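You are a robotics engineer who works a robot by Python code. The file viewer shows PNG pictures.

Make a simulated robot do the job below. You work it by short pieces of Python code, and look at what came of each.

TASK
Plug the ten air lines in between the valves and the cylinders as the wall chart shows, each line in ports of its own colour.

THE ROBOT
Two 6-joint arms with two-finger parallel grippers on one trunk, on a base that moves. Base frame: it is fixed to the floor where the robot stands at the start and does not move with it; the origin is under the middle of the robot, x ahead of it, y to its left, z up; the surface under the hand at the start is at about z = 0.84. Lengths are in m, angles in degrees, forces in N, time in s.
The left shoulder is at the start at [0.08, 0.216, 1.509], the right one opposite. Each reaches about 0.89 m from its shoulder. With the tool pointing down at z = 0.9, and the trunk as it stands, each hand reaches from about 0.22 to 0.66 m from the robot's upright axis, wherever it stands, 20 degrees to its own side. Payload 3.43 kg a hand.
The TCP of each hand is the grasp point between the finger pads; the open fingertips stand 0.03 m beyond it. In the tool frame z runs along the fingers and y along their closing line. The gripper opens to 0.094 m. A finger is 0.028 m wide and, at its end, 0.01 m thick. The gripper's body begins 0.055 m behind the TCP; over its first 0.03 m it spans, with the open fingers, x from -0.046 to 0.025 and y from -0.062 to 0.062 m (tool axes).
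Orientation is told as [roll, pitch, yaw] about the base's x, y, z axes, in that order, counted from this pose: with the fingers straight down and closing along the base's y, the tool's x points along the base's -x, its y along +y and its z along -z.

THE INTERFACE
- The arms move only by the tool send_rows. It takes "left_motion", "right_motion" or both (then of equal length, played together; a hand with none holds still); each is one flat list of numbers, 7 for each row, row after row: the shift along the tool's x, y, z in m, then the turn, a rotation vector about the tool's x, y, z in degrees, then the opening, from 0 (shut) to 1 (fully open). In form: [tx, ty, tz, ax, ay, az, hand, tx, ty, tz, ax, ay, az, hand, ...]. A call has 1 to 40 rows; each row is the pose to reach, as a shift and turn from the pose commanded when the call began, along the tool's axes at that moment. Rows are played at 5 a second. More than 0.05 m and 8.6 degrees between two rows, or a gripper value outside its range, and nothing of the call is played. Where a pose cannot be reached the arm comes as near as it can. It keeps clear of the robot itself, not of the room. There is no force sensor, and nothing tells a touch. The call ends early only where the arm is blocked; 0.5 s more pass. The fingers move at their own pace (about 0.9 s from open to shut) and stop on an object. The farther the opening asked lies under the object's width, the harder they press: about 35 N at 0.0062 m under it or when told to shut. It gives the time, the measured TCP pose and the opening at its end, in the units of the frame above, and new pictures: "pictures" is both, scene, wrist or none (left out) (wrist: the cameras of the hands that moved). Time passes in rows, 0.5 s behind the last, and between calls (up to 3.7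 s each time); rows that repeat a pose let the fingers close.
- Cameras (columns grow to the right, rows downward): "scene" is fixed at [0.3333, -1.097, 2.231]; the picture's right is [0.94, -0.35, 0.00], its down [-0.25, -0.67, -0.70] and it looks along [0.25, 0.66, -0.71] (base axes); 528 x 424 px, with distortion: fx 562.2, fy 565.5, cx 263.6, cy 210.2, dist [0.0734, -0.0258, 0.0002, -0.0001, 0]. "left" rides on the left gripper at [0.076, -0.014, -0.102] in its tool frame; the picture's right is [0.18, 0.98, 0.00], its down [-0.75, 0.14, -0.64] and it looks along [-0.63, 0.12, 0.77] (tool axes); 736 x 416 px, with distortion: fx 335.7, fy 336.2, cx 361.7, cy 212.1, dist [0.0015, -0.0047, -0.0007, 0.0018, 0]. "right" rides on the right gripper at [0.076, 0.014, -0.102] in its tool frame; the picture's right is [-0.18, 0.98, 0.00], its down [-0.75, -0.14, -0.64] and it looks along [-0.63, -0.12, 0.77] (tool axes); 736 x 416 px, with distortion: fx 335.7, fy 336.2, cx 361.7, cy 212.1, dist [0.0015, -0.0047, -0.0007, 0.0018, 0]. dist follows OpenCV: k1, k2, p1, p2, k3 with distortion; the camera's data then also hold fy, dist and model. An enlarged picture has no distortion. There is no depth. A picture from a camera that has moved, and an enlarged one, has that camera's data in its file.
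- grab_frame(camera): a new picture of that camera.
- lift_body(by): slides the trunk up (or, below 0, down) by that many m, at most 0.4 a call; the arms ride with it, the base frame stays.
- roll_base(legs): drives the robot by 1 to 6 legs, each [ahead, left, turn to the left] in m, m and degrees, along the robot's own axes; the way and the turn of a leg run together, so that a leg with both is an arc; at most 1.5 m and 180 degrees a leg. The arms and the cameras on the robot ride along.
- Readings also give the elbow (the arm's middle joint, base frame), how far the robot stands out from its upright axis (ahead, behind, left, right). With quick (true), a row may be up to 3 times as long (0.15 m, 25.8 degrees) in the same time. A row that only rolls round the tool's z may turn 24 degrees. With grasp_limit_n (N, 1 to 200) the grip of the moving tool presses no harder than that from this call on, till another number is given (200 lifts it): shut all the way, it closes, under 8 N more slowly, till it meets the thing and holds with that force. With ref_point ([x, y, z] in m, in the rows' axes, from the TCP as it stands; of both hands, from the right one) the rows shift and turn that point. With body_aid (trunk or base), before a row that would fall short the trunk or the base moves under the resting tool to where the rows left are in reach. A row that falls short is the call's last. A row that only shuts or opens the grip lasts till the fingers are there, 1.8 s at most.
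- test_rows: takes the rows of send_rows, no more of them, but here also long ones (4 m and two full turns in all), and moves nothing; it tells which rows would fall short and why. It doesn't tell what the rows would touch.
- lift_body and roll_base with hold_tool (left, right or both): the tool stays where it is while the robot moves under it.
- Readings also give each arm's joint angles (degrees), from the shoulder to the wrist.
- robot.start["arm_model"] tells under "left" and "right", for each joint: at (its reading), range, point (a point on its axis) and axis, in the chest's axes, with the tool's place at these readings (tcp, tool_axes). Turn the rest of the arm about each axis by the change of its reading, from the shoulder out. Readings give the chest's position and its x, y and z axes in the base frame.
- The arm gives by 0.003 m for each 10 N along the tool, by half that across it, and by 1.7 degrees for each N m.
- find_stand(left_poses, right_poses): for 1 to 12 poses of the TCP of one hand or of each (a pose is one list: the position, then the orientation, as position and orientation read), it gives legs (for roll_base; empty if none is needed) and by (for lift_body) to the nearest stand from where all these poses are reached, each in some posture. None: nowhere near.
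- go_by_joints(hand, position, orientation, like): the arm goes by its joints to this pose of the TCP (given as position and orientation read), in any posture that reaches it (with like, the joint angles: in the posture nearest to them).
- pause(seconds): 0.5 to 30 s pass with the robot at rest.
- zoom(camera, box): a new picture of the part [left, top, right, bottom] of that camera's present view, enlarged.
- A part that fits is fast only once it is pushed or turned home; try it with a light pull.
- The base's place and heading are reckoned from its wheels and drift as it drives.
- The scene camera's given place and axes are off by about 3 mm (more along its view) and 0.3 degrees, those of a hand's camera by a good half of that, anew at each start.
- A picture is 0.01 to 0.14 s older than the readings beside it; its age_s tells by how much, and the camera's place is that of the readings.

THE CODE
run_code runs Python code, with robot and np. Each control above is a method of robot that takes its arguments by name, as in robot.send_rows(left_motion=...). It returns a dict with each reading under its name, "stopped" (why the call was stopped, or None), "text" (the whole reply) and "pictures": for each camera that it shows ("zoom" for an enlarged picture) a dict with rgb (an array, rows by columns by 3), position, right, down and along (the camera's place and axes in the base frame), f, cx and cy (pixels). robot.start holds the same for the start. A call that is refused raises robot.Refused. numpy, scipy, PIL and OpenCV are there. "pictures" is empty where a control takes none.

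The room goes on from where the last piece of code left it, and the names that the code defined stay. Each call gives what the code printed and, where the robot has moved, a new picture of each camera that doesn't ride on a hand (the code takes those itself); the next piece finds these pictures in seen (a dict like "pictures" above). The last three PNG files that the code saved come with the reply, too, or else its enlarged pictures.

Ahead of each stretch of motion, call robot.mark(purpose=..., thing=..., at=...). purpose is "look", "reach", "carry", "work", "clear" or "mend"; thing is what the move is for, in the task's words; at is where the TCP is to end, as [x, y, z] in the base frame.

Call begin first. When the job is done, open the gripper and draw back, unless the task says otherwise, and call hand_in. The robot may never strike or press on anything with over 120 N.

Request:
begin()

```text
The code runs in /workdir/runs/start0.
clock: 0.0
left_position: [0.5996, 0.2194, 1.0886]
left_orientation: [0.0, 0.0, 0.0]
left_opening: 0.0938
left_joint angles: [0.4, 29.5, 0.0, 82.2, 0.0, -111.7, -0.4]
left_elbow: [0.2897, 0.2155, 1.209]
right_position: [0.5146, -0.2467, 1.066]
right_orientation: [0.0, -0.2, 0.0]
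right_opening: 0.0941
right_joint angles: [4.2, 15.5, 0.0, 99.9, 0.0, -115.2, -4.2]
right_elbow: [0.2119, -0.2237, 1.1689]
trunk travel left (down, up): [-0.84, 0.0]
robot x, y, heading: [0.0016, -0.0018, -0.1]
stands out: [0.646, 0.332, 0.304, 0.309]
chest position: [-0.0008, 0.0012, 1.5083]
chest axes: [[1.0, 0.0, -0.0003], [0.0, 1.0, 0.0], [0.0003, 0.0, 1.0]]
at 0 s; pictures: scene
```

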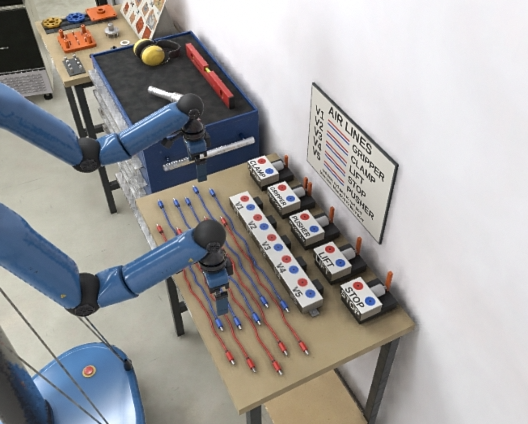

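```python
from PIL import Image
import json
print(robot.start.keys())
print(robot.start['arm_model'])
def save(p,n):
    Image.fromarray(np.asarray(p['rgb']).astype(np.uint8)).save(n)
z=robot.zoom(camera='scene',box=[290,70,430,250]); print(z['text']); save(z['pictures']['zoom'],'chart.png')
z=robot.zoom(camera='scene',box=[220,140,420,330]); save(z['pictures']['zoom'],'ports.png')
z=robot.zoom(camera='scene',box=[130,170,340,400]); save(z['pictures']['zoom'],'lines.png')
print({k:v for k,v in z['pictures']['zoom'].items() if k!='rgb'}, z['pictures']['zoom']['rgb'].shape)
```

```text
dict_keys(['stopped', 'text', 'clock', 'left_position', 'left_orientation', 'left_opening', 'left_joint angles', 'left_elbow', 'right_position', 'right_orientation', 'right_opening', 'right_joint angles', 'right_elbow', 'trunk travel left (down, up)', 'robot x, y, heading', 'stands out', 'chest position', 'chest axes', 'pictures', 'arm_model'])
{'left': {'at': [0.35, 29.46, 0.0, 82.23, 0.0, -111.68, -0.35], 'range': [[-107.0, 107.0], [-66.0, 124.0], [0.0, 0.0], [2.0, 147.0], [-164.0, 164.0], [-115.0, 115.0], [-172.0, 172.0]], 'point': [[0.0796, 0.2156, 0.1021], [0.0796, 0.2156, 0.0002], [0.1331, 0.216, -0.0944], [0.2901, 0.2169, -0.2971], [0.3982, 0.2176, -0.2939], [0.5989, 0.2188, -0.2141], [0.5989, 0.2188, -0.2841]], 'axis': [[-0.0003, 0.0, 1.0], [0.0062, -1.0, 0.0], [0.0, 0.0, 0.0], [0.0062, -1.0, 0.0], [-0.9291, -0.0057, -0.3697], [0.0062, -1.0, 0.0], [-0.0002, 0.0, 1.0]], 'slides': [False, False, False, False, False, False, False], 'tcp': [0.5989, 0.2188, -0.4191], 'tool_axes': [[-1.0, 0.0, -0.0002], [0.0, 1.0, 0.0], [0.0002, 0.0, -1.0]]}, 'right': {'at': [4.19, 15.49, 0.0, 99.88, 0.0, -115.16, -4.19], 'range': [[-107.0, 107.0], [-66.0, 124.0], [0.0, 0.0], [2.0, 147.0], [-164.0, 164.0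], [-115.0, 115.0], [-172.0, 172.0]], 'point': [[0.0796, -0.2156, 0.1021], [0.0796, -0.2156, 0.0002], [0.1086, -0.2177, -0.1045], [0.2118, -0.2253, -0.3391], [0.3192, -0.2332, -0.329], [0.5137, -0.2474, -0.2365], [0.514, -0.2474, -0.3065]], 'axis': [[0.0003, 0.0, -1.0], [-0.073, -0.9973, 0.0], [0.0, 0.0, 0.0], [-0.073, -0.9973, 0.0], [0.9011, -0.066, 0.4286], [-0.073, -0.9973, 0.0], [0.0037, -0.0003, -1.0]], 'slides': [False, False, False, False, False, False, False], 'tcp': [0.5145, -0.2475, -0.4415], 'tool_axes': [[-1.0, 0.0, -0.0037], [0.0, 1.0, -0.0003], [0.0037, -0.0003, -1.0]]}}
2.38 times; it has an f, cx and cy of its own
{'position': array([ 0.3333, -1.097 ,  2.231 ]), 'right': array([ 0.9355, -0.3534,  0.    ]), 'down': array([-0.252 , -0.667 , -0.7012]), 'along': array([ 0.2478,  0.6559, -0.713 ]), 'f': 1051.8, 'cx': 317.0, 'cy': 74.7, 'age_s': 0.036} (425, 528, 3)
at 0 s; pictures: chart.png, ports.png, lines.png
```

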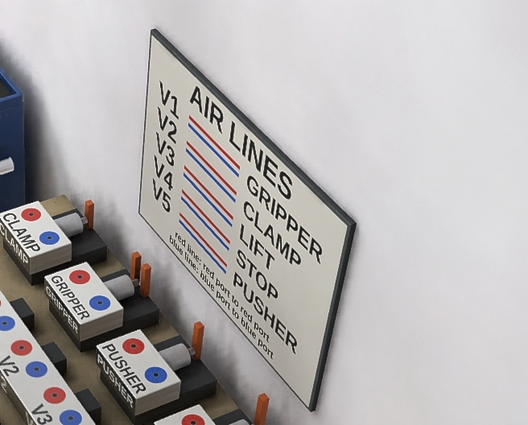

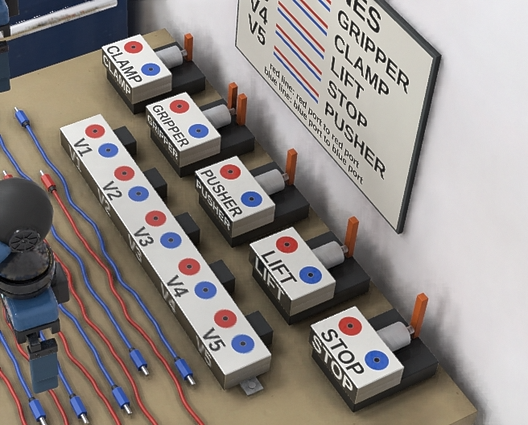

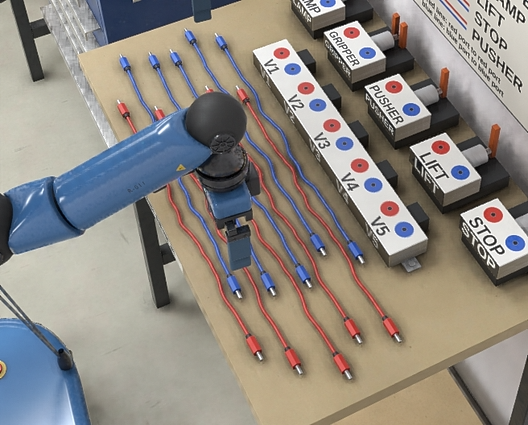

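```python
L0=robot.grab_frame(camera='left')['pictures']['left']; R0=robot.grab_frame(camera='right')['pictures']['right']
save(L0,'L0.png'); save(R0,'R0.png')
for p in (L0,R0): print({k:v for k,v in p.items() if k!='rgb'})
z=robot.zoom(camera='scene',box=[305,100,385,190]); save(z['pictures']['zoom'],'chart.png')
S0=robot.grab_frame(camera='scene')['pictures']['scene']; print({k:v for k,v in S0.items() if k!='rgb'})
```

```text
{'position': array([0.5237, 0.2049, 1.1915]), 'right': array([-0.1835,  0.983 ,  0.0012]), 'down': array([0.7541, 0.14  , 0.6417]), 'along': array([ 0.6306,  0.1186, -0.767 ]), 'f': 335.7, 'cx': 361.7, 'cy': 212.1, 'fy': 336.2, 'dist': array([ 0.0015, -0.0047, -0.0007,  0.0018,  0.    ]), 'model': 'radial', 'age_s': 0.017}
{'position': array([ 0.4403, -0.233 ,  1.1674]), 'right': array([1.833e-01, 9.831e-01, 3.000e-04]), 'down': array([ 0.7513, -0.1402,  0.6449]), 'along': array([ 0.634 , -0.118 , -0.7642]), 'f': 335.7, 'cx': 361.7, 'cy': 212.1, 'fy': 336.2, 'dist': array([ 0.0015, -0.0047, -0.0007,  0.0018,  0.    ]), 'model': 'radial', 'age_s': 0.039}
{'position': array([ 0.3333, -1.097 ,  2.231 ]), 'right': array([ 0.9355, -0.3534,  0.    ]), 'down': array([-0.252 , -0.667 , -0.7012]), 'along': array([ 0.2478,  0.6559, -0.713 ]), 'f': 562.2, 'cx': 263.6, 'cy': 210.2, 'fy': 565.5, 'dist': array([ 0.0734, -0.0258,  0.0002, -0.0001,  0.    ]), 'model': 'radial', 'age_s': 0.036}
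at 0 s; pictures: L0.png, R0.png, chart.png
```

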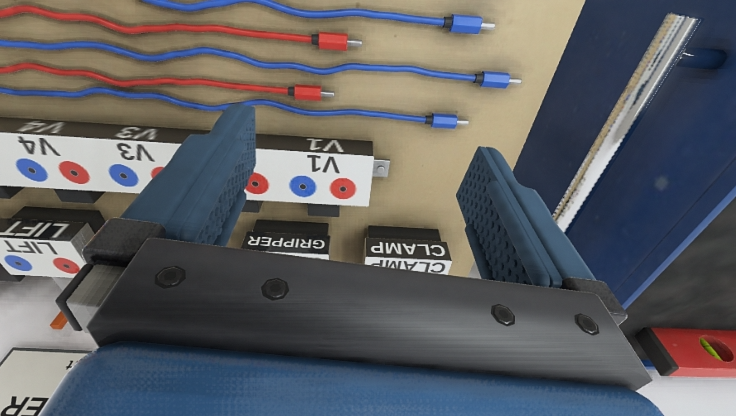

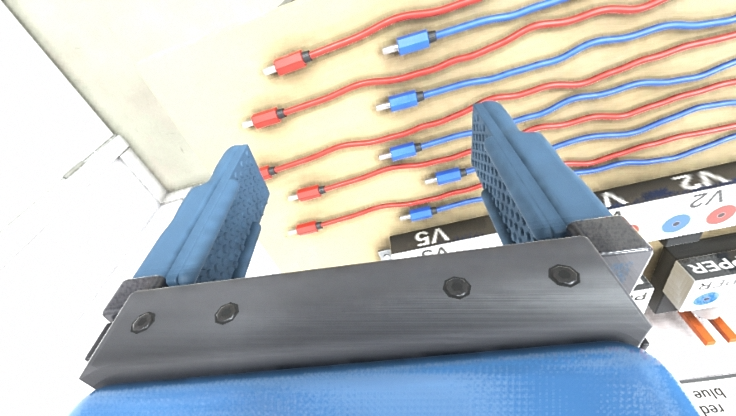

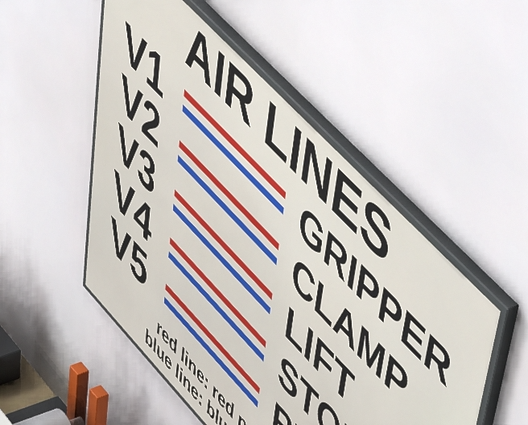

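```python
import cv2
from scipy.spatial.transform import Rotation as Rot
np.set_printoptions(precision=4,suppress=True,linewidth=160)
def Kof(p): return np.array([[p['f'],0,p['cx']],[0,p.get('fy',p['f']),p['cy']],[0,0,1.]])
def Rof(p):
    M=np.array([p['right'],p['down'],p['along']],float); u,s,vt=np.linalg.svd(M); return u@vt
def ray(p,uv):
    d=np.array(p.get('dist',np.zeros(5)),float)
    n=cv2.undistortPoints(np.array([[uv]],float),Kof(p),d)[0,0]
    v=Rof(p).T@np.array([n[0],n[1],1.]); return np.array(p['position'],float),v/np.linalg.norm(v)
def proj(p,X):
    X=np.atleast_2d(X).astype(float); Xc=(X-np.array(p['position']))@Rof(p).T
    d=np.array(p.get('dist',np.zeros(5)),float)
    return cv2.projectPoints(Xc,np.zeros(3),np.zeros(3),Kof(p),d)[0][:,0]
def onz(p,uv,z):
    o,v=ray(p,uv); return o+v*(z-o[2])/v[2]
def tri(obs):
    A=np.zeros((3,3));b=np.zeros(3);rs=[ray(p,uv) for p,uv in obs]
    for o,v in rs:
        M=np.eye(3)-np.outer(v,v);A+=M;b+=M@o
    X=np.linalg.solve(A,b); return X,[np.linalg.norm(np.cross(X-o,v)) for o,v in rs]
def zoom(c,box,n=None):
    p=robot.zoom(camera=c,box=[int(b) for b in box])['pictures']['zoom']
    if n: save(p,n)
    return p
ZL1=zoom('left',[280,0,540,146],'a.png')
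ZL2=zoom('left',[220,120,420,233],'b.png')
ZR1=zoom('right',[230,10,490,250],'c.png')
for p in (ZL1,ZL2,ZR1): print({k:v for k,v in p.items() if k!='rgb'},p['rgb'].shape)
```

```text
{'position': array([0.5237, 0.2049, 1.1915]), 'right': array([-0.1835,  0.983 ,  0.0012]), 'down': array([0.7541, 0.14  , 0.6417]), 'along': array([ 0.6306,  0.1186, -0.767 ]), 'f': 951.2, 'cx': 232.2, 'cy': 601.2, 'age_s': 0.017} (416, 736, 3)
{'position': array([0.5237, 0.2049, 1.1915]), 'right': array([-0.1835,  0.983 ,  0.0012]), 'down': array([0.7541, 0.14  , 0.6417]), 'along': array([ 0.6306,  0.1186, -0.767 ]), 'f': 1234.1, 'cx': 521.9, 'cy': 338.4, 'age_s': 0.017} (416, 736, 3)
{'position': array([ 0.4403, -0.233 ,  1.1674]), 'right': array([0.1833, 0.9831, 0.0003]), 'down': array([ 0.7513, -0.1402,  0.6449]), 'along': array([ 0.634 , -0.118 , -0.7642]), 'f': 582.2, 'cx': 371.5, 'cy': 350.1, 'age_s': 0.039} (416, 736, 3)
at 0 s; pictures: a.png, b.png, c.png
```

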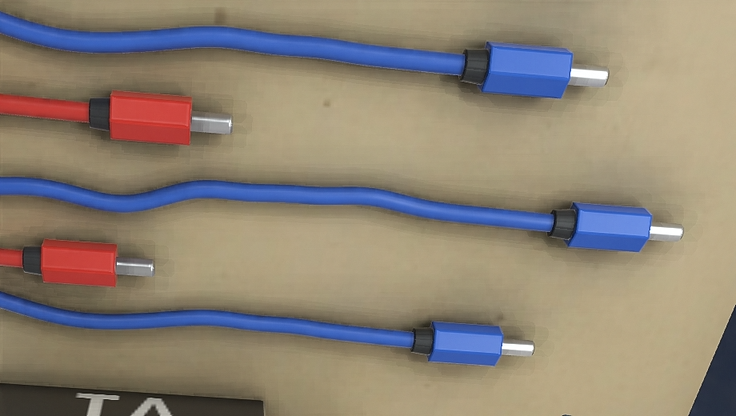

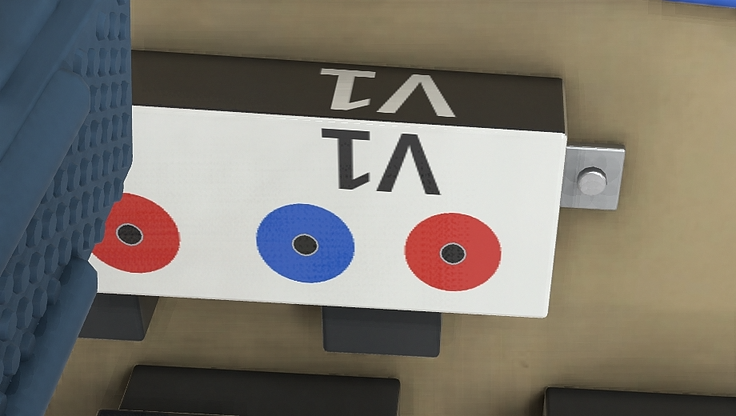

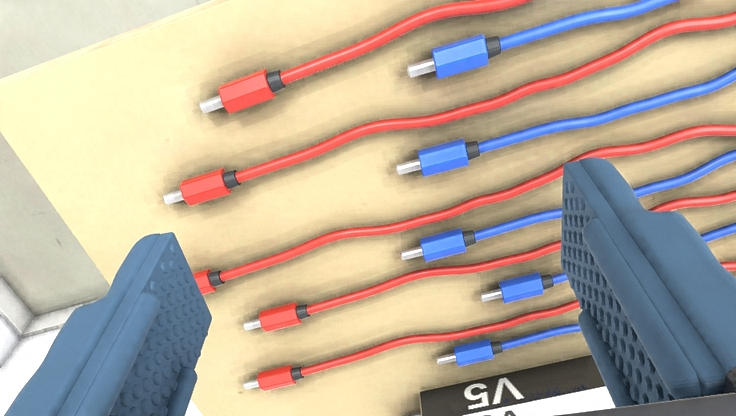

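```python
ZS1=zoom('scene',[225,150,325,230],'a.png')
ZS2=zoom('scene',[245,205,345,285],'b.png')
ZS3=zoom('scene',[280,245,385,329],'c.png')
```

```text
at 0 s; pictures: a.png, b.png, c.png
```

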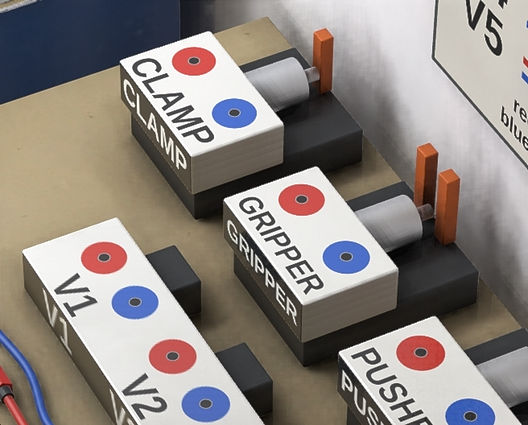

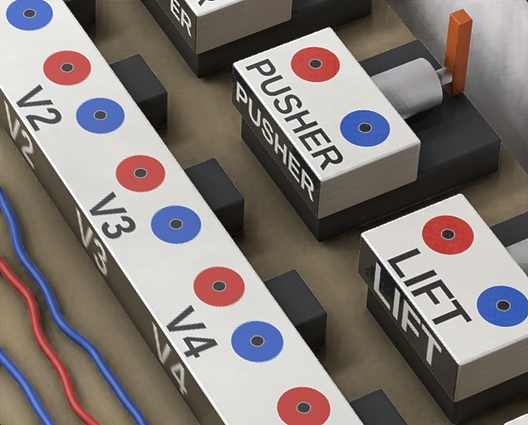

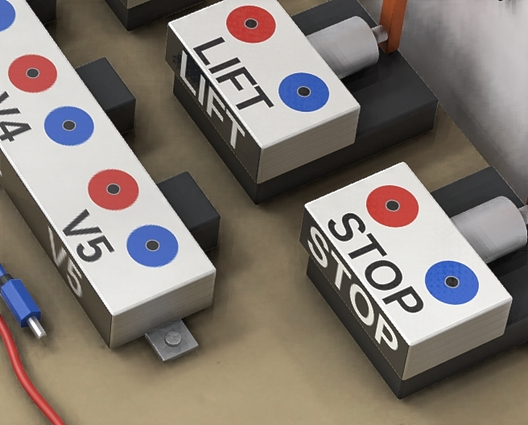

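```python
ZS4=zoom('scene',[145,170,245,250],'a.png')
ZS5=zoom('scene',[205,290,320,382],'b.png')
ZL3=zoom('left',[0,110,200,300],'c.png')
```

```text
at 0 s; pictures: a.png, b.png, c.png
```

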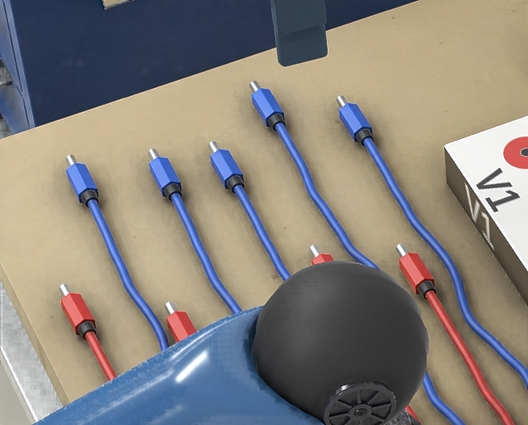

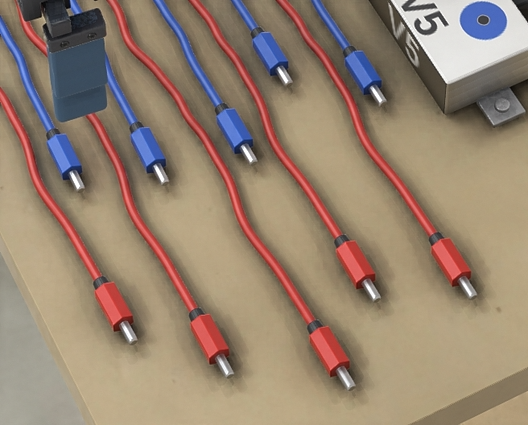

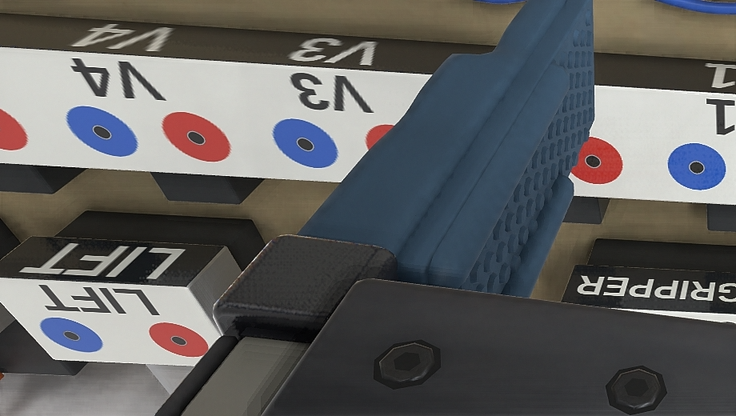

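```python
ZR2=zoom('right',[600,180,736,330],'a.png')
def hole(p,uv,r=5):
    # centroid of dark hole near uv
    im=np.asarray(p['rgb']).astype(float); u,v=int(round(uv[0])),int(round(uv[1]))
    R=r*2
    w=im[v-R:v+R+1,u-R:u+R+1]; m=(w.max(2)<95)
    from scipy import ndimage as ni
    lab,n=ni.label(m)
    if lab[R,R]==0: return np.array(uv,float)
    yy,xx=np.nonzero(lab==lab[R,R]); return np.array([u-R+xx.mean(),v-R+yy.mean()])
sp={'V1r':(ZS1,(104,257)),'V1b':(ZS1,(134,302)),'V2r':(ZS1,(173,356)),'V2b':(ZS2,(100,115)),'V3r':(ZS2,(140,173)),'V3b':(ZS2,(176,224)),
'V4r':(ZS2,(219,286)),'V4b':(ZS2,(257,341)),'V5r':(ZS3,(113,189)),'V5b':(ZS3,(152,245)),
'CLAMPr':(ZS1,(193,61)),'CLAMPb':(ZS1,(234,113)),'GRIPPERr':(ZS1,(301,199)),'GRIPPERb':(ZS1,(346,257)),'PUSHERr':(ZS2,(315,64)),'PUSHERb':(ZS2,(365,128)),
'LIFTr':(ZS3,(251,23)),'LIFTb':(ZS3,(303,91)),'STOPr':(ZS3,(392,205)),'STOPb':(ZS3,(452,282))}
sp={k:(p,hole(p,uv)) for k,(p,uv) in sp.items()}
lp={'V1r':(ZL2,(453,253)),'V1b':(ZL2,(305,244)),'V2r':(ZL2,(129,234)),'V3b':(ZL3,(305,144)),'V4r':(ZL3,(196,138)),'V4b':(ZL3,(101,132)),'LIFTr':(ZL3,(178,340)),'LIFTb':(ZL3,(72,335))}
lp={k:(p,hole(p,uv,8)) for k,(p,uv) in lp.items()}
for k in lp: print(k,*tri([sp[k],lp[k]]))
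print('tips L')
for a,b in [((534,349),(340,97)),((683,232),(253,83)),((608,76),(212,143)),((154,268),(400,245)),((232,124),(313,247))]:
    print(*tri([(ZL1,a),(ZS4,b)]))
print('tips R')
for a,b in [((201,108),(132,340)),((165,199),(229,373)),((245,326),(377,298)),((244,386),(474,295)),((409,71),(80,188)),((398,169),(165,181)),((402,256),(253,160)),((482,297),(288,82)),((438,361),(383,102))]:
    print(*tri([(ZR1,a),(ZS5,b)]))
```

```text
V1r [0.7612 0.2275 0.8703] [np.float64(0.003697931262628171), np.float64(0.003697931262628238)]
V1b [0.7656 0.1805 0.8717] [np.float64(0.003834336829844141), np.float64(0.0038343368298440123)]
V2r [0.7711 0.1256 0.8726] [np.float64(0.003970563960801834), np.float64(0.003970563960802019)]
V3b [ 0.7862 -0.0215  0.8748] [np.float64(0.004270146232084301), np.float64(0.004270146232083979)]
V4r [ 0.7918 -0.0756  0.8753] [np.float64(0.004329930604001981), np.float64(0.004329930604002265)]
V4b [ 0.7967 -0.1216  0.8756] [np.float64(0.00431694308888532), np.float64(0.004316943088885398)]
LIFTr [ 0.9224 -0.11    0.9059] [np.float64(0.003617561817488424), np.float64(0.003617561817488628)]
LIFTb [ 0.9287 -0.1699  0.9063] [np.float64(0.0036739208994137017), np.float64(0.0036739208994136215)]
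tips L
[0.6697 0.3558 0.8367] [np.float64(0.004705284297612348), np.float64(0.0047052842976125836)]
[0.617  0.3912 0.837 ] [np.float64(0.005496302494026356), np.float64(0.005496302494026265)]
[0.5735 0.3376 0.8448] [np.float64(0.0058849507541620365), np.float64(0.005884950754161892)]
[0.663  0.2017 0.8438] [np.float64(0.00525734717272932), np.float64(0.0052573471727293255)]
[0.6097 0.2205 0.8443] [np.float64(0.005388195092857486), np.float64(0.00538819509285749)]
tips R
[ 0.5282 -0.3406  0.847 ] [np.float64(0.004600619538531037), np.float64(0.004600619538531016)]
[ 0.5745 -0.3811  0.8458] [np.float64(0.004897770692409763), np.float64(0.00489777069240979)]
[ 0.6761 -0.3656  0.843 ] [np.float64(0.004391556111068569), np.float64(0.004391556111068579)]
[ 0.7316 -0.3849  0.8434] [np.float64(0.0043110403335988), np.float64(0.004311040333598998)]
[ 0.5316 -0.2283  0.8432] [np.float64(0.0049154163340124155), np.float64(0.004915416334012261)]
[ 0.5836 -0.2415  0.8407] [np.float64(0.004754172945725847), np.float64(0.004754172945725711)]
[ 0.6408 -0.2476  0.8415] [np.float64(0.004371937988658599), np.float64(0.0043719379886585745)]
[ 0.6845 -0.1982  0.8378] [np.float64(0.003659094159115732), np.float64(0.0036590941591156277)]
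[ 0.7359 -0.2347  0.8391] [np.float64(0.003322379880109805), np.float64(0.003322379880109896)]
at 0 s; pictures: a.png
```

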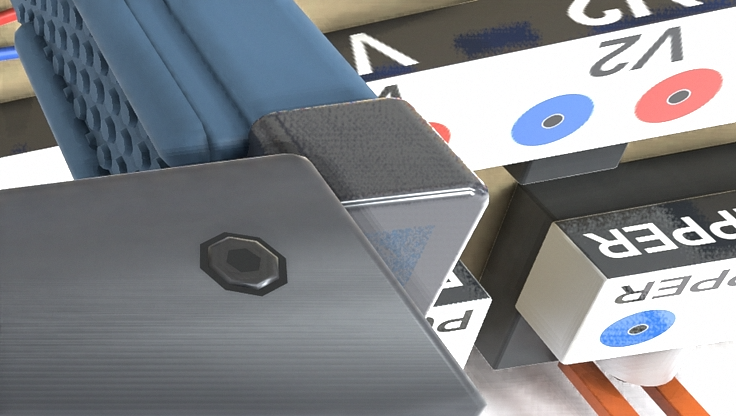

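```python
zoom('scene',[160,90,250,190],'a.png');zoom('scene',[170,215,270,320],'b.png');zoom('scene',[0,280,420,424],'c.png')
for n,uv in dict(FR=(240,412),FL=(138,198),BR=(414,324)).items(): print(n,onz(S0,uv,0.84))
for uv in [(144,400),(132,365),(110,345),(80,343)]: print(onz(S0,uv,0.2),onz(S0,uv,0.3))
# plug dims
for nm,pts in dict(b3=[(608,77),(570,75),(486,68),(463,65)],b2=[(683,232),(650,230),(573,225),(552,223)],r2=[(232,124),(191,121),(110,116),(89,114)]).items():
    P=[onz(ZL1,q,0.848) for q in pts]; print(nm,[round(np.linalg.norm(P[i]-P[i+1]),4) for i in range(3)])
```

```text
FR [ 0.5067 -0.4677  0.84  ]
FL [0.423  0.3957 0.84  ]
BR [ 1.0603 -0.3975  0.84  ]
[ 0.2631 -0.0043  0.2   ] [ 0.2665 -0.0581  0.3   ]
[0.2489 0.1555 0.2   ] [0.253  0.0938 0.3   ]
[0.1831 0.2763 0.2   ] [0.1905 0.2086 0.3   ]
[0.0716 0.3296 0.2   ] [0.0845 0.2593 0.3   ]
b3 [np.float64(0.0124), np.float64(0.0275), np.float64(0.0076)]
b2 [np.float64(0.012), np.float64(0.0278), np.float64(0.0076)]
r2 [np.float64(0.0136), np.float64(0.0267), np.float64(0.0069)]
at 0 s; pictures: a.png, b.png, c.png
```

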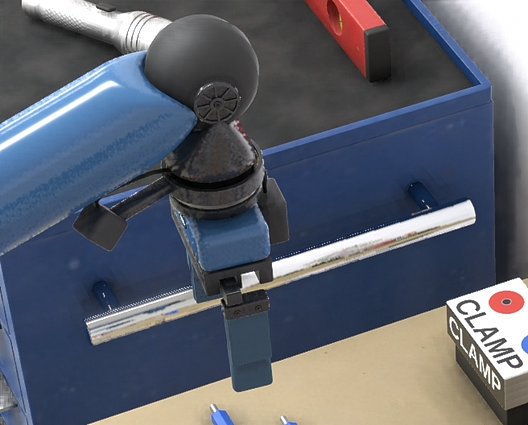

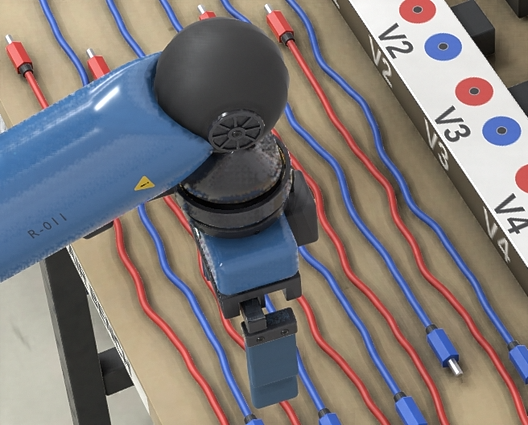

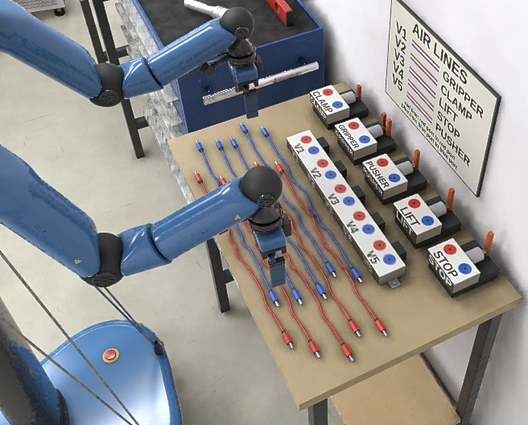

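```python
ZP=zoom('left',[410,-0,533,69],'a.png');ZF=zoom('left',[130,95,330,255],'b.png');ZF2=zoom('left',[430,135,640,325],'c.png')
```

```text
at 0 s; pictures: a.png, b.png, c.png
```

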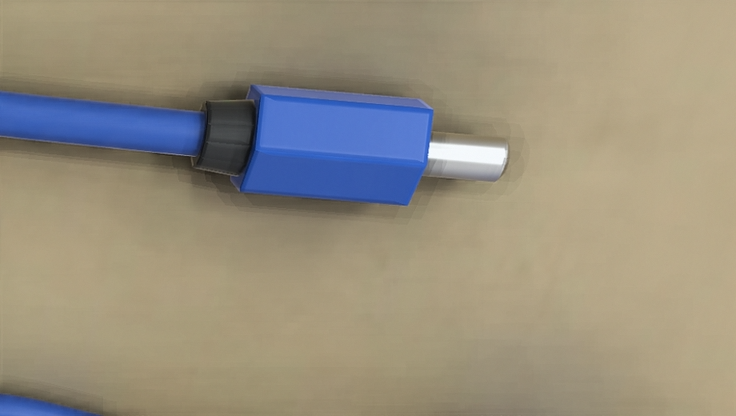

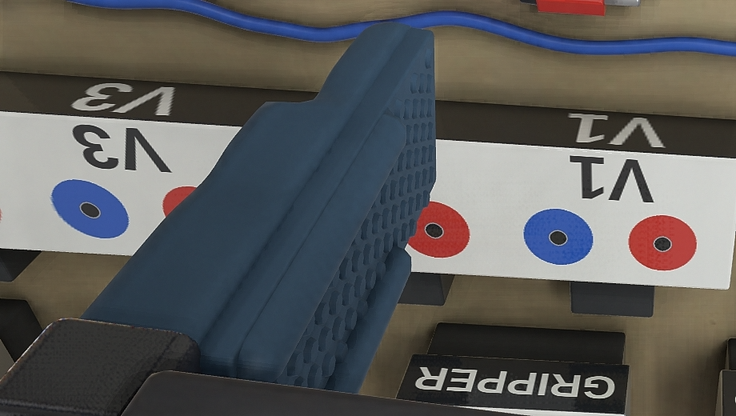

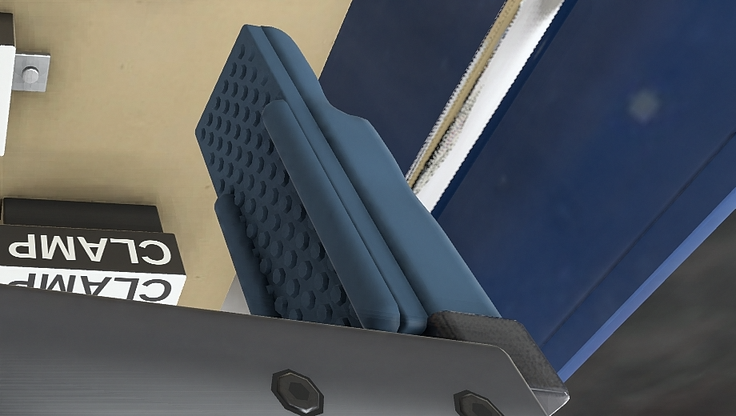

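```python
R_0=np.diag([-1.,1,-1])
def Rtool(o): return Rot.from_euler('xyz',o,degrees=True).as_matrix()@R_0
def ori(R): return Rot.from_matrix(R@R_0).as_euler('xyz',degrees=True)
st=robot.start
for h,p in (('left',L0),('right',R0)):
    R=Rtool(st[h+'_orientation']);t=np.array(st[h+'_position'])
    print(h,R.T@(p['position']-t),Rof(p)@R)
R=Rtool(st['left_orientation']);t=np.array(st['left_position'])
for p,uv,y in [(ZF2,(246,26),.047),(ZF2,(196,132),.047),(ZF2,(262,112),.047),(ZF2,(216,200),.047),(ZF2,(355,325),.047),(ZF,(433,32),-.047),(ZF,(436,185),-.047)]:
    o,v=ray(p,uv);o=R.T@(o-t);v=R.T@v;print(o+v*(y-o[1])/v[1])
print(robot.grab_frame(camera='left').keys())
r=robot.test_rows(left_motion=[0.1,0,0,0,0,0,1]);print(r)
```

```text
left [ 0.0759 -0.0145 -0.1029] [[ 0.1835  0.983  -0.0012]
 [-0.7541  0.14   -0.6417]
 [-0.6306  0.1186  0.767 ]]
right [ 0.0739  0.0137 -0.1017] [[-0.1833  0.9831  0.0004]
 [-0.7535 -0.1402 -0.6423]
 [-0.6314 -0.118   0.7665]]
[0.0165 0.047  0.023 ]
[-0.0098  0.047   0.0235]
[0.0103 0.047  0.0032]
[-0.0112  0.047   0.0033]
[ 0.0084  0.047  -0.0421]
[ 0.0141 -0.047   0.0288]
[-0.0143 -0.047   0.0288]
dict_keys(['stopped', 'text', 'taken', 'pictures'])
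{'stopped': None, 'text': 'left hand would fall short: row 1 (row 1: joint 5 at its end (1 is at the shoulder); short by 0.061 m and 0.0 degrees; no clear posture reaches the last pose from here; it does with the base -0.071 m ahead and 0.071 to the left; it does with the tool turned by [11.0, -11.0, 0.0] degrees about the base axes; with body_aid the robot looks for a place from which the rows are in reach)', 'left hand would fall short': 'row 1 (row 1: joint 5 at its end (1 is at the shoulder); short by 0.061 m and 0.0 degrees; no clear posture reaches the last pose from here; it does with the base -0.071 m ahead and 0.071 to the left; it does with the tool turned by [11.0, -11.0, 0.0] degrees about the base axes; with body_aid the robot looks for a place from which the rows are in reach)', 'pictures': {}}
at 0 s; pictures: scene
```

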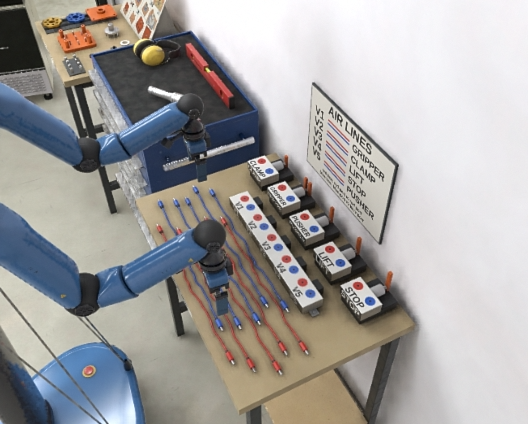

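```python
from scipy.optimize import least_squares
def corr(p,c):
    q=dict(p);R=Rof(p);R2=Rot.from_rotvec(c[3:6]).as_matrix()@R
    q['position']=np.array(p['position'])+R.T@c[:3];q['right'],q['down'],q['along']=R2;return q
obs=[]
for k,(p,uv) in sp.items(): obs.append((k,'s',p,uv))
for k,(p,uv) in lp.items(): obs.append((k,'l',p,uv))
for k,uv in dict(V2b=(552,121),V2r=(679,96),GRIPPERb=(637,329)).items(): obs.append((k,'r',ZR2,np.array(uv,float)))
for k,a,b in [('L0',(534,349),(340,97)),('L2',(683,232),(253,83)),('L4',(608,76),(212,143)),('L1',(154,268),(400,245)),('L3',(232,124),(313,247))]:
    obs+= [(k,'l',ZL1,np.array(a,float)),(k,'s',ZS4,np.array(b,float))]
for k,b in dict(L6=(153,150),L8=(70,156),L7=(168,304),L9=(63,285)).items(): obs.append((k,'s',ZS4,np.array(b,float)))
for k,a,b in [('R9',(201,108),(132,340)),('R7',(165,199),(229,373)),('R3',(245,326),(377,298)),('R1',(244,386),(474,295)),('R8',(409,71),(80,188)),('R6',(398,169),(165,181)),('R4',(402,256),(253,160)),('R2',(482,297),(288,82)),('R0',(438,361),(383,102))]:
    obs+= [(k,'r',ZR1,np.array(a,float)),(k,'s',ZS5,np.array(b,float))]
obs.append(('R5','s',ZS5,np.array((351,386.))))
names=sorted({o[0] for o in obs})
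def grp(k): return 0 if k[0]=='V' else (2 if len(k)==2 else 1)
z0=[0.88,0.91,0.848]
x0=np.r_[np.zeros(18),z0,np.concatenate([onz(*[(o[2],o[3]) for o in obs if o[0]==k and o[1]=='s'][0],z0[grp(k)])[:2] for k in names])]
def unpack(x):
    C=dict(s=x[:6],l=x[6:12],r=x[12:18]);P={k:np.r_[x[21+2*i:23+2*i],x[18+grp(k)]] for i,k in enumerate(names)};return C,P
def res(x):
    C,P=unpack(x);r=[]
    for k,c,p,uv in obs: r+=list((proj(corr(p,C[c]),P[k])[0]-uv)/(1.5 if grp(k)==2 else 0.5))
    r+=list(C['s']/np.r_[.003,.003,.006,[.005]*3])+list(C['l']/np.r_[[.0015]*3,[.003]*3])+list(C['r']/np.r_[[.0015]*3,[.003]*3])
    return np.array(r)
s=least_squares(res,x0,x_scale=1e-3);CC,PP=unpack(s.x);print(np.sqrt(np.mean(s.fun**2)),CC)
for k in names: print(k,PP[k])
V=np.array([PP[k] for k in names if grp(k)==0]);a=np.polyfit(V[:,1],V[:,0],1);print(np.degrees(np.arctan(-a[0])))
```

```text
0.22391041138714035 {'s': array([-0.0008,  0.0003, -0.0015,  0.001 ,  0.0052, -0.0012]), 'l': array([-0.0002, -0.0002,  0.0005, -0.0009,  0.0011,  0.0016]), 'r': array([ 0.0002,  0.0003, -0.0004,  0.0021, -0.0006, -0.0008])}
CLAMPb [0.8691 0.2955 0.9076]
CLAMPr [0.8624 0.3554 0.9076]
GRIPPERb [0.8864 0.1411 0.9076]
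GRIPPERr [0.8798 0.201  0.9076]
L0 [0.6597 0.3478 0.8486]
L1 [0.6556 0.2003 0.8486]
L2 [0.6082 0.3826 0.8486]
L3 [0.6031 0.2192 0.8486]
L4 [0.567  0.3352 0.8486]
L6 [0.5289 0.3428 0.8486]
L7 [0.5034 0.2035 0.8486]
L8 [0.4759 0.3568 0.8486]
L9 [0.445  0.2433 0.8486]
LIFTb [ 0.9214 -0.1672  0.9076]
LIFTr [ 0.9146 -0.1076  0.9076]
PUSHERb [ 0.904  -0.0131  0.9076]
PUSHERr [0.8972 0.0468 0.9076]
R0 [ 0.7256 -0.2364  0.8486]
R1 [ 0.724  -0.3836  0.8486]
R2 [ 0.6744 -0.201   0.8486]
R3 [ 0.6689 -0.3647  0.8486]
R4 [ 0.6331 -0.2484  0.8486]
R5 [ 0.6331 -0.4129  0.8486]
R6 [ 0.5765 -0.2426  0.8486]
R7 [ 0.5692 -0.38    0.8486]
R8 [ 0.5259 -0.2289  0.8486]
R9 [ 0.5234 -0.3398  0.8486]
STOPb [ 0.9387 -0.3215  0.9076]
STOPr [ 0.9319 -0.2617  0.9076]
V1b [0.7564 0.1792 0.8775]
V1r [0.7512 0.2249 0.8775]
V2b [0.7677 0.0796 0.8775]
V2r [0.7624 0.1256 0.8775]
V3b [ 0.7789 -0.0198  0.8775]
V3r [0.7737 0.0259 0.8775]
V4b [ 0.7901 -0.1194  0.8775]
V4r [ 0.7849 -0.0736  0.8775]
V5b [ 0.8013 -0.2189  0.8775]
V5r [ 0.7961 -0.1732  0.8775]
6.4374125381163045
at 0 s; pictures: none, as the robot has not moved
```

```python
AM=robot.start['arm_model']
JI=[0,1,3,4,5,6]
def rod(a,t):
    K=np.array([[0,-a[2],a[1]],[a[2],0,-a[0]],[-a[1],a[0],0]]);return np.eye(3)+np.sin(t)*K+(1-np.cos(t))*K@K
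MD={h:dict(at=np.array(AM[h]['at']),pt=np.array(AM[h]['point']),ax=np.array([np.array(a)/(np.linalg.norm(a) or 1) for a in AM[h]['axis']]),tcp=np.array(AM[h]['tcp']),R=np.array(AM[h]['tool_axes']).T,rg=np.array(AM[h]['range'])) for h in AM}
def fk(h,q,jac=False):
    m=MD[h];R=np.eye(3);t=np.zeros(3);P=[];A=[]
    for i in JI:
        P.append(R@m['pt'][i]+t);A.append(R@m['ax'][i])
        Ri=rod(m['ax'][i],np.radians(q[i]-m['at'][i]));t=t+R@(m['pt'][i]-Ri@m['pt'][i]);R=R@Ri
    p=R@m['tcp']+t;Rt=R@m['R']
    if jac:
        P=np.array(P);A=np.array(A);return p,Rt,np.vstack([np.cross(A,p-P).T,A.T]),P
    return p,Rt
def ik(h,p,R,q0,n=40):
    q=np.array(q0,float)
    for it in range(n):
        pp,RR,J,P=fk(h,q,True);e=np.r_[p-pp,0.3*Rot.from_matrix(R@RR.T).as_rotvec()]
        if np.linalg.norm(e)<1e-4: break
        J[3:]*=0.3;dq=J.T@np.linalg.solve(J@J.T+1e-4*np.eye(6),e);dq*=min(1,0.4/np.abs(dq).max());q[JI]+=np.degrees(dq)
        q[3]=max(q[3],3)
    rg=MD[h]['rg'];mar=np.minimum(q-rg[:,0],rg[:,1]-q)[JI].min()
    return q,np.linalg.norm(e),mar,P
YAW=np.radians(6.437);U=np.array([np.cos(YAW),np.sin(YAW),0]);W=np.array([-np.sin(YAW),np.cos(YAW),0]);Z=np.array([0,0,1.])
TH=np.radians(45)
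def grasp(front,d,h,s0=-0.021,h0=-0.007,th=None):
    th=TH if th is None else th
    x=np.sin(th)*d+np.cos(th)*h;z=np.cos(th)*d-np.sin(th)*h;R=np.c_[x,np.cross(z,x),z]
    return front+s0*d+h0*h-0.03*z+0.014*x,R
def azv(a): a=np.radians(a);return -U*np.cos(a)+W*np.sin(a)   # 0: hand comes from the robot's side, + from the left
def tochest(p,R,stand):
    x,y,hd,z=stand;Rc=rod(Z,np.radians(hd));return Rc.T@(p-np.array([x,y,z])),Rc.T@R
picks=[]
for i in range(10):
    if 'L%d'%i in PP: picks.append(('left','L%d'%i,*grasp(PP['L%d'%i]-0.013*W,W,Z)))
    picks.append(('right','R%d'%i,*grasp(PP['R%d'%i]+0.013*W,-W,Z)))
plan=[('PUSHERb',55,'V5b',-30),('PUSHERr',55,'V5r',-30),('V3r',30,'LIFTr',-55),('V3b',30,'LIFTb',-55),('V4r',15,'STOPr',-55),('V4b',15,'STOPb',-55),('GRIPPERb',55,'V1b',-20),('GRIPPERr',55,'V1r',-20),('CLAMPb',45,'V2b',-15),('CLAMPr',45,'V2r',-15)]
ins=[]
for l,al,r,ar in plan:
    ins.append(('left',l,*grasp(PP[l],-Z,azv(al))));ins.append(('right',r,*grasp(PP[r],-Z,azv(ar))))
def evalstand(stand,verbose=False):
    out=[]
    for h,n,p,R in picks+ins:
        q,e,m,P=ik(h,*tochest(p,R,stand),MD[h]['at'])
        if verbose: print(h,n,q.round(0),round(e,4),round(m),'elbow z',round(P[2][2]+stand[3],3))
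        out.append(m if e<1e-3 else -100*e-50)
    return np.array(out)
for x in (0.08,0.12,0.16):
    for z in (1.5,1.45,1.4,1.35,1.3):
        o=evalstand((x,-0.07,6.4,z));print(x,z,(o<3).sum(),o[:19].min().round(),o[19:].min().round())
```

```text
0.08 1.5 22 -57.0 -63.0
0.08 1.45 16 -53.0 -61.0
0.08 1.4 12 -50.0 -58.0
0.08 1.35 14 -4.0 -57.0
0.08 1.3 16 -10.0 -55.0
0.12 1.5 16 -54.0 -60.0
0.12 1.45 12 -50.0 -57.0
0.12 1.4 11 -0.0 -55.0
0.12 1.35 7 -7.0 -53.0
0.12 1.3 10 -13.0 -51.0
0.16 1.5 12 -51.0 -57.0
0.16 1.45 4 4.0 -54.0
0.16 1.4 4 -3.0 -52.0
0.16 1.35 8 -10.0 24.0
0.16 1.3 10 -16.0 29.0
at 0 s; pictures: none, as the robot has not moved
```

```python
evalstand((0.165,-0.066,6.4,1.37),True)
SC=corr(S0,CC['s'])
a=zoom('scene',[220,330,430,424],'a.png');b=zoom('scene',[130,90,310,230],'b.png')
for n,uv in dict(FR=(240,412),FL=(138,198),BR=(414,324)).items(): 
    P=onz(SC,uv,0.8406);print(n,P,(P-[0.7763,0.003,0])@np.c_[U,W])
```

```text
left L0 [ -6.  17.   0.  77. -45. -97. -88.] 0.0 18 elbow z 1.035
right R0 [ -21.   22.    0.   69.  -43. -105.  -76.] 0.0 10 elbow z 1.049
left L1 [ -24.   20.    0.   72.  -43. -108.  -74.] 0.0 7 elbow z 1.043
right R1 [ -4.  14.   0.  81. -45. -96. -91.] 0.0 19 elbow z 1.027
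left L2 [ -1.   9.   0.  88. -45. -96. -94.] 0.0 19 elbow z 1.018
right R2 [ -28.   18.    0.   76.  -42. -112.  -72.] 0.0 3 elbow z 1.036
left L3 [ -24.   11.    0.   85.  -44. -111.  -77.] 0.0 4 elbow z 1.021
right R3 [  -8.    5.    0.   92.  -45. -101.  -90.] 0.0 14 elbow z 1.013
left L4 [  -8.    2.    0.   96.  -46. -102.  -90.] 0.0 13 elbow z 1.009
right R4 [ -25.    8.    0.   89.  -44. -113.  -77.] 0.0 2 elbow z 1.016
right R5 [ -1.  -2.   0. 100. -45. -97. -95.] 0.0 18 elbow z 1.007
left L6 [  -7.   -4.    0.  103.  -46. -101.  -91.] 0.0 14 elbow z 1.006
right R6 [ -31.    1.    0.   98.  -43. -117.  -73.] 0.0 -2 elbow z 1.008
left L7 [ -32.   -3.    0.  102.  -43. -118.  -73.] 0.0001 -3 elbow z 1.006
right R7 [ -10.  -10.    0.  109.  -46. -103.  -89.] 0.0 12 elbow z 1.007
left L8 [ -4. -12.   0. 111. -46. -99. -93.] 0.0 16 elbow z 1.008
right R8 [ -38.   -4.    0.  103.  -41. -123.  -67.] 0.0 -8 elbow z 1.006
left L9 [ -29.  -14.    0.  112.  -43. -116.  -74.] 0.0 -1 elbow z 1.01
right R9 [ -21.  -15.    0.  113.  -45. -110.  -81.] 0.0 5 elbow z 1.01
left PUSHERb [-11.  39.   0.  54.  34. -61. -53.] 0.0 52 elbow z 1.11
right V5b [ 13.   7.   0.  96.  31. -71. -45.] 0.0 44 elbow z 1.015
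left PUSHERr [ -5.  37.   0.  57.  37. -66. -57.] 0.0 49 elbow z 1.102
right V5r [  7.   6.   0.  98.  27. -68. -39.] 0.0 47 elbow z 1.014
left V3r [-15.   8.   0.  96.  12. -60. -16.] 0.0 51 elbow z 1.016
right LIFTr [  5.  37.   0.  57.  40. -72. -65.] 0.0 43 elbow z 1.102
left V3b [-22.  10.   0.  93.   7. -58. -10.] 0.0 54 elbow z 1.02
right LIFTb [ 11.  39.   0.  53.  42. -75. -71.] 0.0 40 elbow z 1.11
left V4r [-34.  15.   0.  86. -15. -59.  22.] 0.0 56 elbow z 1.029
right STOPr [ 20.  46.   0.  41.  45. -77. -82.] 0.0 38 elbow z 1.143
left V4b [-38.  19.   0.  80. -19. -58.  28.] 0.0 57 elbow z 1.041
right STOPb [ 25.  60.   0.  12.  48. -70. -96.] 0.0005 10 elbow z 1.218
left GRIPPERb [  5.  37.   0.  57.  40. -72. -65.] 0.0 43 elbow z 1.102
right V1b [-42.  25.   0.  72. -19. -55.  27.] 0.0 60 elbow z 1.056
left GRIPPERr [ 11.  39.   0.  54.  42. -75. -71.] 0.0 40 elbow z 1.11
right V1r [-45.  31.   0.  62. -22. -53.  33.] 0.0001 60 elbow z 1.078
left CLAMPb [ 19.  38.   0.  55.  41. -74. -69.] 0.0 41 elbow z 1.108
right V2b [-34.  15.   0.  86. -15. -59.  22.] 0.0001 56 elbow z 1.03
left CLAMPr [ 24.  44.   0.  44.  44. -74. -77.] 0.0 41 elbow z 1.135
right V2r [-38.  19.   0.  80. -19. -58.  28.] 0.0 57 elbow z 1.041
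FR [ 0.4973 -0.4671  0.8406] [-0.3299 -0.4359]
FL [0.4112 0.397  0.8406] [-0.3186  0.4325]
BR [ 1.0494 -0.3967  0.8406] [ 0.2266 -0.4278]
at 0 s; pictures: a.png, b.png
```

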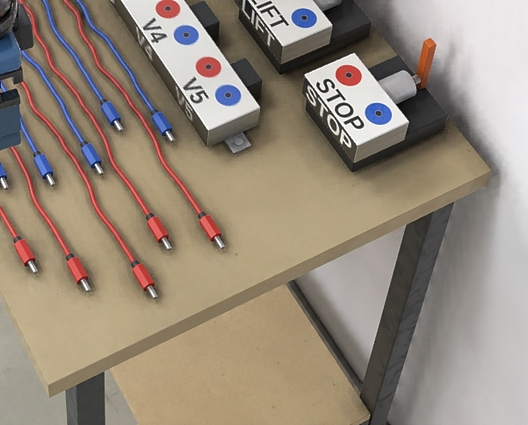

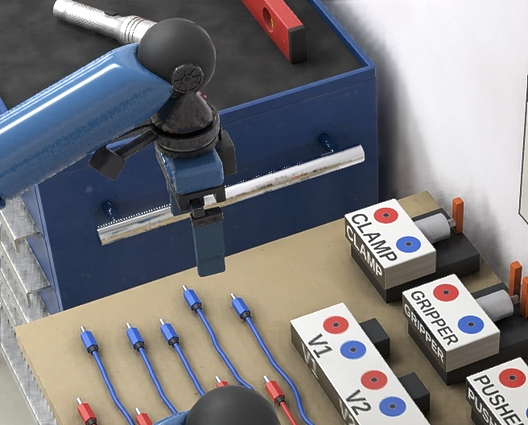

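```python
bz=corr(b,CC['s']);LC=corr(L0,CC['l'])
O=np.array([0.7763,0.003,0])
def uw(P): P=np.array(P);return np.r_[(P-O)@np.c_[U,W],P[2]]
X,e=tri([(bz,(101,237)),(LC,(683,19))]);print('handle end',X,uw(X),e)
print('other end',uw(onz(bz,(362,153),X[2])))
LOG=[]
def state(r):
    global ST
    ST=r;LOG.append({k:v for k,v in r.items() if k!='pictures'});return r
def meas(h,r=None):
    r=ST if r is None else r
    return np.array(r[h+'_position']),Rtool(r[h+'_orientation'])
robot.mark(purpose='reach',thing='first blue air line',at=[0.76,0.22,1.09])
r=state(robot.roll_base(legs=[[0.158,-0.072,6.5]]));print(r['text'])
```

```text
handle end [0.53   0.4714 0.8803] [-0.1923  0.4931  0.8803] [np.float64(0.00029835156495886526), np.float64(0.00029835156495910313)]
other end [0.1676 0.4934 0.8803]
clock: 2.3
left_position: [0.7285, 0.2229, 1.0896]
left_orientation: [0.1, 0.0, 6.5]
left_opening: 0.0938
left_joint angles: [0.4, 29.5, 0.0, 82.2, 0.0, -111.7, -0.3]
left_elbow: [0.4231, 0.1865, 1.2122]
right_position: [0.697, -0.2488, 1.0676]
right_orientation: [-0.1, -0.2, 6.6]
right_opening: 0.0941
right_joint angles: [4.2, 15.5, 0.0, 99.9, 0.0, -115.2, -4.2]
right_elbow: [0.392, -0.2632, 1.1708]
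trunk travel left (down, up): [-0.84, 0.0]
robot x, y, heading: [0.1626, -0.064, 6.7]
stands out: [0.644, 0.395, 0.359, 0.361]
chest position: [0.1573, -0.0619, 1.5092]
chest axes: [[0.9934, 0.1143, 0.0009], [-0.1143, 0.9934, -0.0006], [-0.0009, 0.0005, 1.0]]
at 2 s; pictures: scene
```

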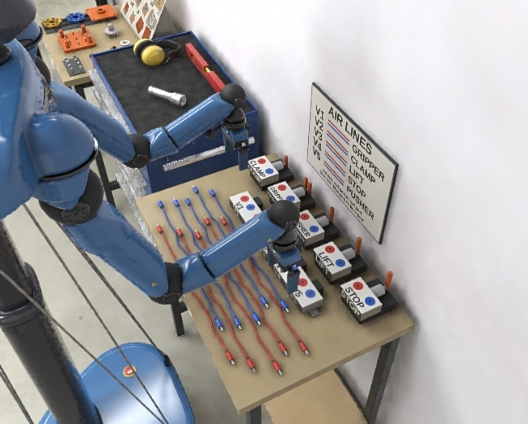

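```python
def grab(c,n=None):
    p=robot.grab_frame(camera=c)['pictures'][c]
    if n: save(p,n)
    return p
L1=grab('left','a.png');R1=grab('right','b.png')
for h,p in (('left',L1),('right',R1)):
    t,R=meas(h);print(h,R.T@(p['position']-t),Rof(p)@R)
S1=zoom('scene',[145,170,330,385],'c.png')
```

```text
left [ 0.0767 -0.0125 -0.1025] [[ 0.1849  0.9828 -0.0002]
 [-0.7526  0.1414 -0.6431]
 [-0.632   0.1191  0.7658]]
right [ 0.0752  0.0131 -0.1025] [[-0.1848  0.9828  0.0015]
 [-0.7528 -0.1406 -0.6431]
 [-0.6318 -0.12    0.7658]]
at 2 s; pictures: a.png, b.png, c.png
```

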